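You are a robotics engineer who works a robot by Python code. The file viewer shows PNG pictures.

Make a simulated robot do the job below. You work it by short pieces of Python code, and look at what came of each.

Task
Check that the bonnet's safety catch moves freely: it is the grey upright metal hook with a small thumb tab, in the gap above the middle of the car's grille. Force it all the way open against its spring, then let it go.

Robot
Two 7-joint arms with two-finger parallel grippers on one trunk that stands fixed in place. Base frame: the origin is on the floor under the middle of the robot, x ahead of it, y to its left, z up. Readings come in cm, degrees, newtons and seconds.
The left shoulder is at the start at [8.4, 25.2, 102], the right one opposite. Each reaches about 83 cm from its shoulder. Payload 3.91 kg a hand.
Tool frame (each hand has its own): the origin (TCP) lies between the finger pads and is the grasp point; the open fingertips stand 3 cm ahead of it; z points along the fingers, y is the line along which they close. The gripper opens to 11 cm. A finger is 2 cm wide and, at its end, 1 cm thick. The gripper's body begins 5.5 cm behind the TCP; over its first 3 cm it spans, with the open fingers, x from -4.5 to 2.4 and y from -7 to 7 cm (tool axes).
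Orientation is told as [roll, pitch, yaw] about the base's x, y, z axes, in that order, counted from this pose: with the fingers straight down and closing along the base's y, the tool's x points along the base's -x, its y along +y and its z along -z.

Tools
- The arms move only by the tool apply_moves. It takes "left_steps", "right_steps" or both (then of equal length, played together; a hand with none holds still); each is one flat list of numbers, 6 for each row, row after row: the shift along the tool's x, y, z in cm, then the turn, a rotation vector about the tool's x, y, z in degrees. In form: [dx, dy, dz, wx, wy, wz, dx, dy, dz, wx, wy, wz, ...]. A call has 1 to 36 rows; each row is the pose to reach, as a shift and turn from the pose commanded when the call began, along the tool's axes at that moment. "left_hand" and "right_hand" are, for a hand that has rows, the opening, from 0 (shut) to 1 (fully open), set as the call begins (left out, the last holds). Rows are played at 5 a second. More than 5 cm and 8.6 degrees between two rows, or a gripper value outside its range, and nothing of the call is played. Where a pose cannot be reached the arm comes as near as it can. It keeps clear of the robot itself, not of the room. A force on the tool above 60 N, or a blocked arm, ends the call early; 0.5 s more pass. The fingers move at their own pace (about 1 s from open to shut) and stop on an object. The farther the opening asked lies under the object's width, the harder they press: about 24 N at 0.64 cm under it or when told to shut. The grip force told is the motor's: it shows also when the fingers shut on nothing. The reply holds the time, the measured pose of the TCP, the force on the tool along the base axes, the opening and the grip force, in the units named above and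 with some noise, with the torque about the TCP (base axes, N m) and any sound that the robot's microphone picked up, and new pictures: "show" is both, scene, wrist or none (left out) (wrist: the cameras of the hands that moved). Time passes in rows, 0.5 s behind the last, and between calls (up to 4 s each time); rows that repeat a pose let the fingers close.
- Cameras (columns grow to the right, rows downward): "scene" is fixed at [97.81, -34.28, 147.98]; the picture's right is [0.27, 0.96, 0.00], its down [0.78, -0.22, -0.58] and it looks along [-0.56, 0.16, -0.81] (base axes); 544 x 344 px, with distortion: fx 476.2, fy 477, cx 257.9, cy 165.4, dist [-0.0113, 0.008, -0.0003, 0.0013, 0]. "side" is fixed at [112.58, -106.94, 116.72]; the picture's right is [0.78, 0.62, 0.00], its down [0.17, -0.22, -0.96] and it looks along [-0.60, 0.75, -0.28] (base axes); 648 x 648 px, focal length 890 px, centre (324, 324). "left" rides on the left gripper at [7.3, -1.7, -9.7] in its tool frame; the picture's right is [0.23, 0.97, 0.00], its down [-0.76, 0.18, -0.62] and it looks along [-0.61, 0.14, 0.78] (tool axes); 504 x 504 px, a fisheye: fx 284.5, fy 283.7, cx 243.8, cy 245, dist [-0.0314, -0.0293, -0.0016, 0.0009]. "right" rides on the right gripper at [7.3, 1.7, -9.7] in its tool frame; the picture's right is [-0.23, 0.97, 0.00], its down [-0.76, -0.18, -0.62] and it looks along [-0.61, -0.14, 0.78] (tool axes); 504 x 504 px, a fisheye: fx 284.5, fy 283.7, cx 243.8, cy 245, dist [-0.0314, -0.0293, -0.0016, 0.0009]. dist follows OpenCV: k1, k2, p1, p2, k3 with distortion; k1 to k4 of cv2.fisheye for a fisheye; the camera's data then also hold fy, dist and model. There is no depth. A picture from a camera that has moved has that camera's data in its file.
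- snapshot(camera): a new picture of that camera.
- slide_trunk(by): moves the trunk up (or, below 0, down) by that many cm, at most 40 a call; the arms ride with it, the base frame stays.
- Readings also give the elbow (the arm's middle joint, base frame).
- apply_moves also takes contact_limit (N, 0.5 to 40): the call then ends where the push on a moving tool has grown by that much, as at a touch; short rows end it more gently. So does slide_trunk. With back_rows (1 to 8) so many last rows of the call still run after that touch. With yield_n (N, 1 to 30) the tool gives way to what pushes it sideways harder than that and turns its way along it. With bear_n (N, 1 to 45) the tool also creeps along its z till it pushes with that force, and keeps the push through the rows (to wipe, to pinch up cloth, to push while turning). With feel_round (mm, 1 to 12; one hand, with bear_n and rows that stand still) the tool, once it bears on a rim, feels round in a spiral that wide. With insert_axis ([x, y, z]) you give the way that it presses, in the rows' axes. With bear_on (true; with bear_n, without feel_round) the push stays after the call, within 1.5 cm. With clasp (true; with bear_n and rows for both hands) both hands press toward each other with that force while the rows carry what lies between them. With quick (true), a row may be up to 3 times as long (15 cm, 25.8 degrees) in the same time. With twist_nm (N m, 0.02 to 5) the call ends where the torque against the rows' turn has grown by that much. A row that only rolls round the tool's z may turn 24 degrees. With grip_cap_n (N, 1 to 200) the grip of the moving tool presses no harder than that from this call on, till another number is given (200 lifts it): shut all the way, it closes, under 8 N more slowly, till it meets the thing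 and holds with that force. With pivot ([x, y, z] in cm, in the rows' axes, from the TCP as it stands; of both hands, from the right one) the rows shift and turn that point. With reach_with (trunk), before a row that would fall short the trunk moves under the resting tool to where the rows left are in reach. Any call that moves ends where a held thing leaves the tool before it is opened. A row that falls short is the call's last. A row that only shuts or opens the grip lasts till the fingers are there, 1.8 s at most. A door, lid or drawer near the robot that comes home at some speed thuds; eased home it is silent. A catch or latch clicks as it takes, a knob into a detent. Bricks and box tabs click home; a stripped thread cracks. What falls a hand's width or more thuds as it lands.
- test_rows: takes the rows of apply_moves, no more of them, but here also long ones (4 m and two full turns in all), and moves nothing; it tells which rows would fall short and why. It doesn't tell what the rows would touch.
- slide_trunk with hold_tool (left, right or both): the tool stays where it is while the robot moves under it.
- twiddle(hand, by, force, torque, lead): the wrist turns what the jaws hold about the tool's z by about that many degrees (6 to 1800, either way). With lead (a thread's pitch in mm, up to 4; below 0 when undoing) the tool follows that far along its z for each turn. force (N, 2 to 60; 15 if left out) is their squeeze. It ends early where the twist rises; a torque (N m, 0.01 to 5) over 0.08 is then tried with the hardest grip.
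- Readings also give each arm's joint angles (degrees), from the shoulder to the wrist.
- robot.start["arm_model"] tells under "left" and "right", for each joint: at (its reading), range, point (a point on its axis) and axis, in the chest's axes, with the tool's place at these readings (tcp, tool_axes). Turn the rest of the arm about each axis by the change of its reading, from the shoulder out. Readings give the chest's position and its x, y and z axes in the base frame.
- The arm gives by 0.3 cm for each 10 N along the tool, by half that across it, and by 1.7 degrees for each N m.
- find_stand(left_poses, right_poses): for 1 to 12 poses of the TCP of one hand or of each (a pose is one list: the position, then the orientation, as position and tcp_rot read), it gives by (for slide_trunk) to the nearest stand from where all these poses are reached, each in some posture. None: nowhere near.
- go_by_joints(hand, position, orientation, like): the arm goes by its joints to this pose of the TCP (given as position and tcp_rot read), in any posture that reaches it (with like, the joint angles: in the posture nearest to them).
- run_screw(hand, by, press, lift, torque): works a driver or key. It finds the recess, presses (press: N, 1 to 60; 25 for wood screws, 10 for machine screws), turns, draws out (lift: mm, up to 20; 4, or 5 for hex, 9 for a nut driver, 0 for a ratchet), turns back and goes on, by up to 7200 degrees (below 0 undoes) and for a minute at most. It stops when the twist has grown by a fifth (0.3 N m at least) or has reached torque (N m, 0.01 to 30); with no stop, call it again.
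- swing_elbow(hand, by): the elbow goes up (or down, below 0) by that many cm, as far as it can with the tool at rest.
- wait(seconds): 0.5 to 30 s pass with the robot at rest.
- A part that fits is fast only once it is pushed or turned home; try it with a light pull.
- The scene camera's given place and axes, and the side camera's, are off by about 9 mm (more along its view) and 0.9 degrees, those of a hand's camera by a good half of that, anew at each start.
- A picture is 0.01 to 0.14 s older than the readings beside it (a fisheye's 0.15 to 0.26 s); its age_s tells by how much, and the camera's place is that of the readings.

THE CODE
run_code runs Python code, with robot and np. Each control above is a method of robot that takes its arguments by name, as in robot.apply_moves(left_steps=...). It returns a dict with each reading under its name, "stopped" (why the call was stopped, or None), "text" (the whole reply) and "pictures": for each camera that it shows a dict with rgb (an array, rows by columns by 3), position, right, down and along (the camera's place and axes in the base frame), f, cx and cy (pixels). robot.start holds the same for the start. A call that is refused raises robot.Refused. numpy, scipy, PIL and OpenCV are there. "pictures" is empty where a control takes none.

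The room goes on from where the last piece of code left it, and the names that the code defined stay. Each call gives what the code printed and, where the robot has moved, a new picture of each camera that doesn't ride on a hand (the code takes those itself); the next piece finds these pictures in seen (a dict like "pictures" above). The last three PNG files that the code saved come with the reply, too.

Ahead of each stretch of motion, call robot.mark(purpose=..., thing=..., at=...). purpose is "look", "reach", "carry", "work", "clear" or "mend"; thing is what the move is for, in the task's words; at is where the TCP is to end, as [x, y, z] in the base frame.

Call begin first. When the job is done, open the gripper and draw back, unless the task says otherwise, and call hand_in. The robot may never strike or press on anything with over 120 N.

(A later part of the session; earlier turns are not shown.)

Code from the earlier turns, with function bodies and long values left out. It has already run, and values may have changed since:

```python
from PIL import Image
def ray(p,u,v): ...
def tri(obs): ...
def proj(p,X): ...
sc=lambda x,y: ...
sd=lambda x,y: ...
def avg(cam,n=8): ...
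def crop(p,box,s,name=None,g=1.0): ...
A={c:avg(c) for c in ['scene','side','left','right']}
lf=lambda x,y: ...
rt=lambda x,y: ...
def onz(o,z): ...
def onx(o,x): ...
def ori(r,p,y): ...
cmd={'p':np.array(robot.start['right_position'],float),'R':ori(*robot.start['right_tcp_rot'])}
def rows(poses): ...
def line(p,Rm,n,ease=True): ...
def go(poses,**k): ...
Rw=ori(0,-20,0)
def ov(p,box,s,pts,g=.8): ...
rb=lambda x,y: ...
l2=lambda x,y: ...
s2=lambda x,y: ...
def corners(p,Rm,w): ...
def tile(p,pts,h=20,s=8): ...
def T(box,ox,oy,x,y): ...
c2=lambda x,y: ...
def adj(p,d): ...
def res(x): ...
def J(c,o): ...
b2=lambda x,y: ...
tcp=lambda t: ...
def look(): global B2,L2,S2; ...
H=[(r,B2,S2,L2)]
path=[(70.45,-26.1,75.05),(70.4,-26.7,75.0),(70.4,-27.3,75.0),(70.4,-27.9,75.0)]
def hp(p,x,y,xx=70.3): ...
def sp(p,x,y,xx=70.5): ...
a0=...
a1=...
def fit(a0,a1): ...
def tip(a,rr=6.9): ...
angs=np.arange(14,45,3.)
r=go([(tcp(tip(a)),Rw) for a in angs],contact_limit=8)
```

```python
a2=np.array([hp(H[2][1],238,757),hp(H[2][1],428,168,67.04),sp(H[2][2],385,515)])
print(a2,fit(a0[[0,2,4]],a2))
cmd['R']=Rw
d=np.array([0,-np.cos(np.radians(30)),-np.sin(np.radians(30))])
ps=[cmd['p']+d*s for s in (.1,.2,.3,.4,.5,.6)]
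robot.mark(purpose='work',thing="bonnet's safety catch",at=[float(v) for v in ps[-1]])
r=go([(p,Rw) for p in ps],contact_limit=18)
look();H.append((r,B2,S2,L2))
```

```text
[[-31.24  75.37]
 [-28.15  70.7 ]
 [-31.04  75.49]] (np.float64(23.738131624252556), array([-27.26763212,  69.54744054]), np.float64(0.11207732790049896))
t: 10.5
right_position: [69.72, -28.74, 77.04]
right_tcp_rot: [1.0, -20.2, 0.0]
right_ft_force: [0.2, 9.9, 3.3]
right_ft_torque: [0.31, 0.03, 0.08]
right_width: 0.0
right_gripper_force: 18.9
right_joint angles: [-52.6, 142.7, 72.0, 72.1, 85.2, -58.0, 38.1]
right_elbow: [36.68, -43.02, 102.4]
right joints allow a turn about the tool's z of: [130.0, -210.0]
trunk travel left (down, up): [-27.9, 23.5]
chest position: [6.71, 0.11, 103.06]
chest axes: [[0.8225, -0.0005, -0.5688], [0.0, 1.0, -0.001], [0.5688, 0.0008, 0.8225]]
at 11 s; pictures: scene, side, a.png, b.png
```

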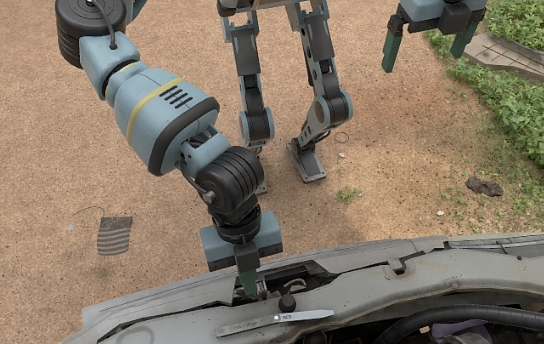

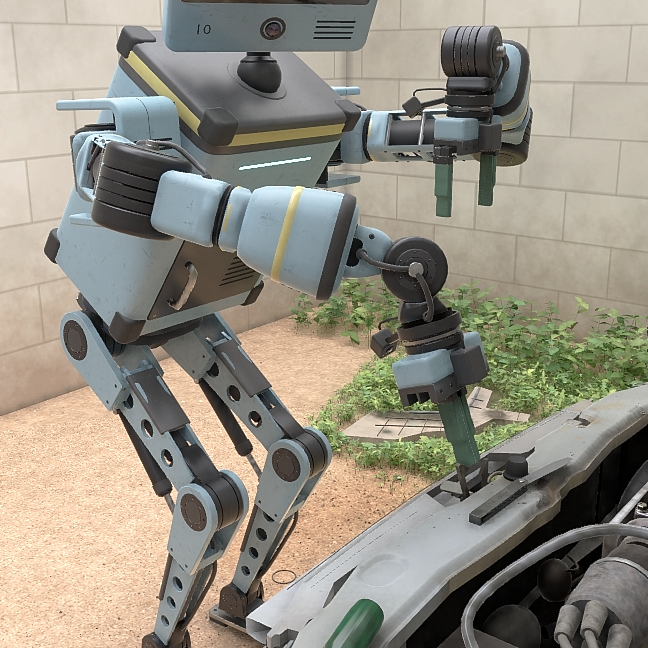

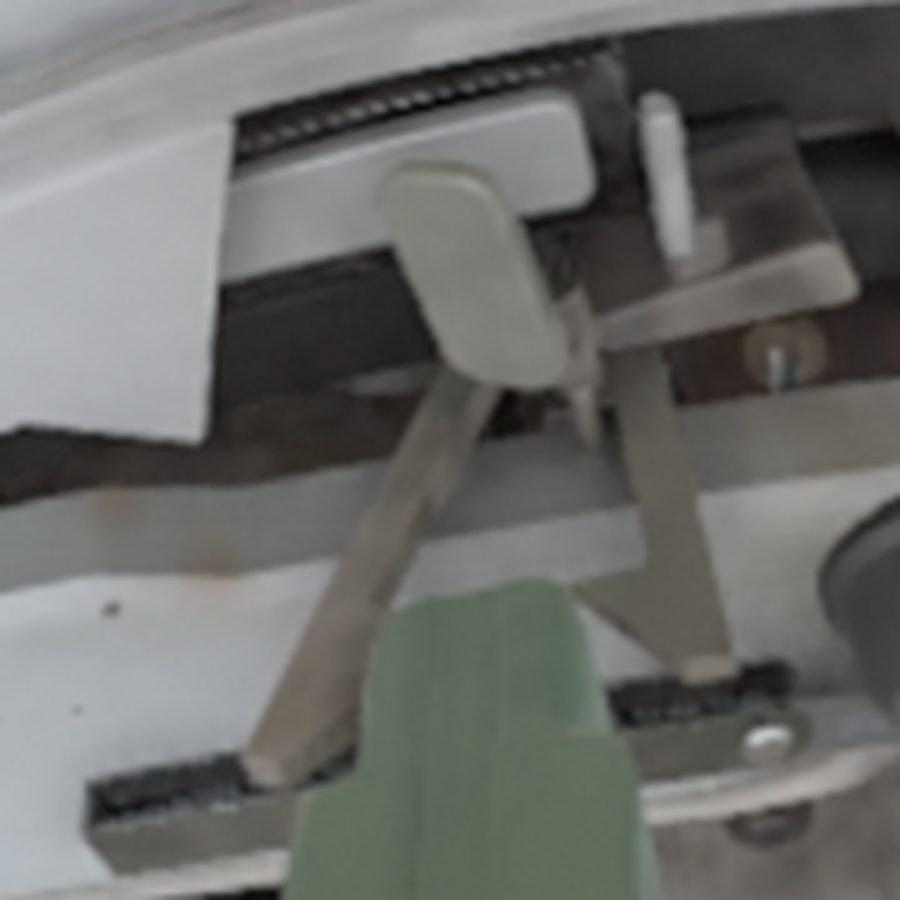

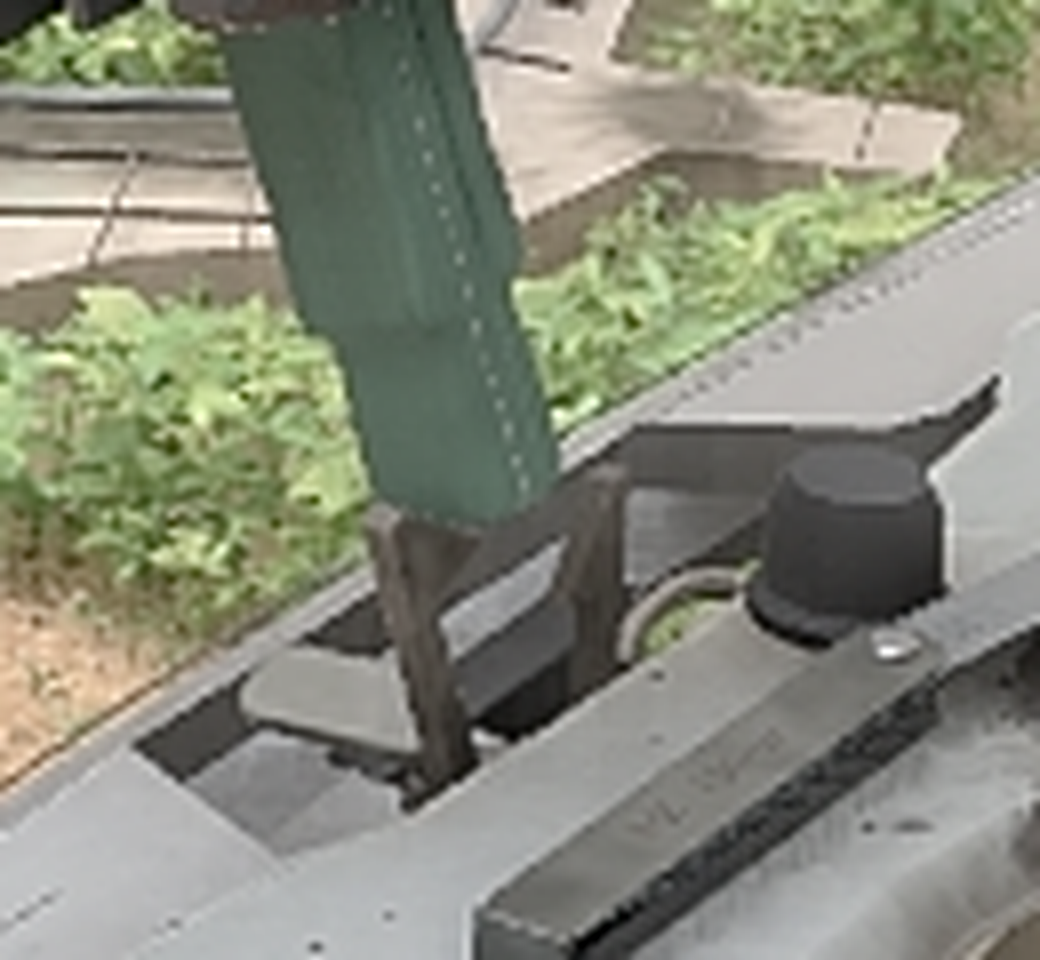

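```python
path=[(70.45,-28.6,74.85),(70.4,-27.9,75.05),(70.4,-27.1,75.25),(70.35,-26.4,75.55),(70.1,-25.9,76.5),(69.5,-25.7,78.2),(68.6,-25.7,80.3)]
robot.mark(purpose='clear',thing="bonnet's safety catch",at=[float(v) for v in tcp(path[-1])])
r=go([(tcp(t),Rw) for t in path])
if not r['stopped']:
    pe=np.array([56.,-28,94])
    robot.mark(purpose='clear',thing="bonnet's safety catch",at=[float(v) for v in pe])
    r=go(line(pe,Rw,7),right_hand=1)
E=avg('side');Ec=avg('scene')
Image.fromarray(np.hstack([np.array(crop(p,(415,425,585,535),4,None,.8)) for p in(A['side'],E)])).save('a.png')
Image.fromarray(np.hstack([np.array(crop(p,(210,255,345,344),5,None,.8)) for p in(A['scene'],Ec)])).save('b.png')
```

```text
t: 12.4
right_position: [67.76, -25.65, 82.32]
right_tcp_rot: [0.0, -20.1, -0.1]
right_ft_force: [-0.5, -0.7, -0.2]
right_ft_torque: [0.01, 0.0, 0.01]
right_width: 0.0
right_gripper_force: 19.0
right_joint angles: [-45.7, 142.7, 71.3, 80.0, 85.6, -63.8, 45.2]
right_elbow: [36.25, -43.25, 105.66]
right joints allow a turn about the tool's z of: [130.0, -210.0]
trunk travel left (down, up): [-27.9, 23.5]
chest position: [6.74, -0.01, 103.08]
chest axes: [[0.8223, 0.0, -0.5691], [0.0, 1.0, -0.0001], [0.5691, 0.0, 0.8223]]
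t: 14.3
right_position: [56.07, -28.24, 94.04]
right_tcp_rot: [0.2, -20.3, -0.2]
right_ft_force: [-1.2, -0.3, 0.5]
right_ft_torque: [-0.04, -0.02, 0.01]
right_width: 11.0
right_gripper_force: 0.0
right_joint angles: [-30.7, 125.3, 75.5, 108.5, 89.1, -78.7, 53.6]
right_elbow: [28.42, -50.48, 110.53]
right joints allow a turn about the tool's z of: [110.0, -220.0]
trunk travel left (down, up): [-27.9, 23.5]
chest position: [6.81, -0.03, 103.24]
chest axes: [[0.8227, -0.0001, -0.5684], [0.0, 1.0, -0.0001], [0.5684, 0.0, 0.8227]]
at 14 s; pictures: scene, side, a.png, b.png
```

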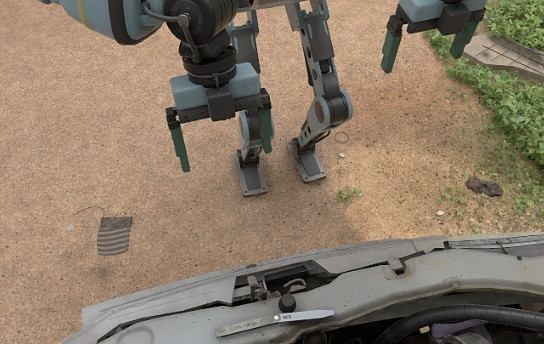

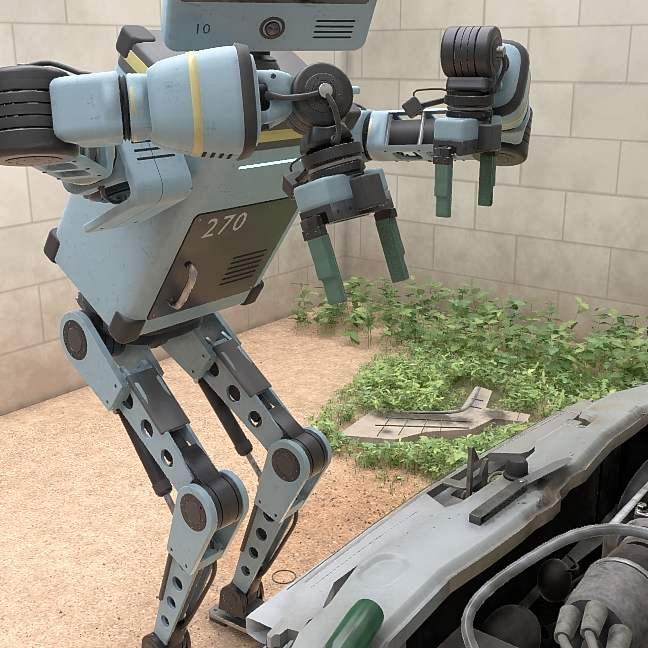

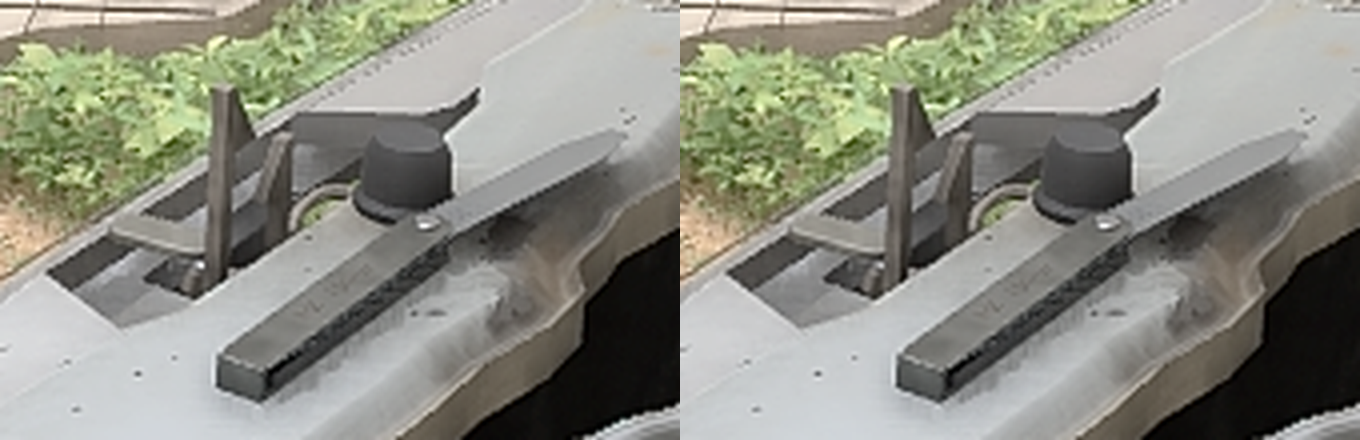

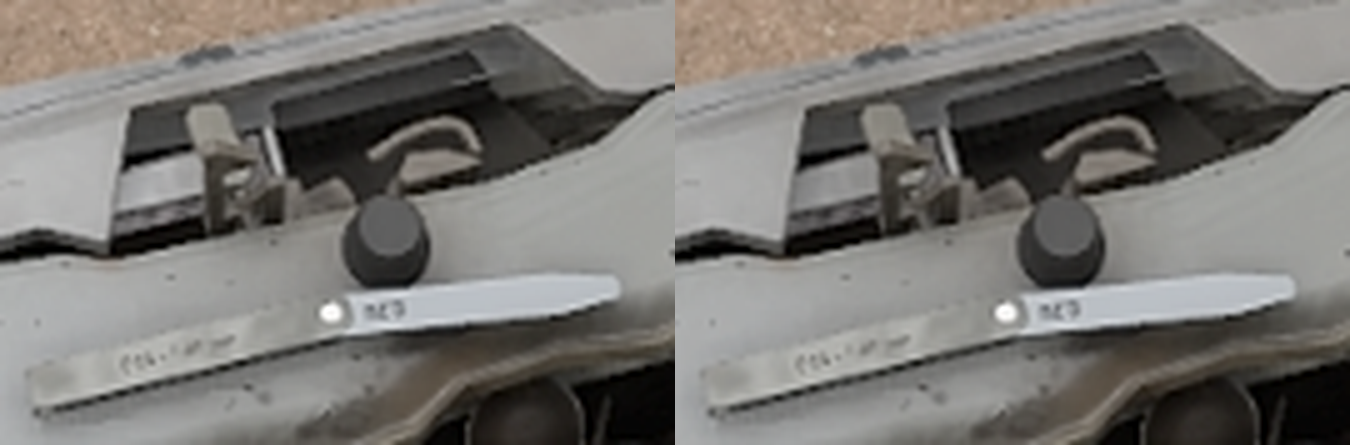

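Request:
hand_in()

```text
Handed in.
```

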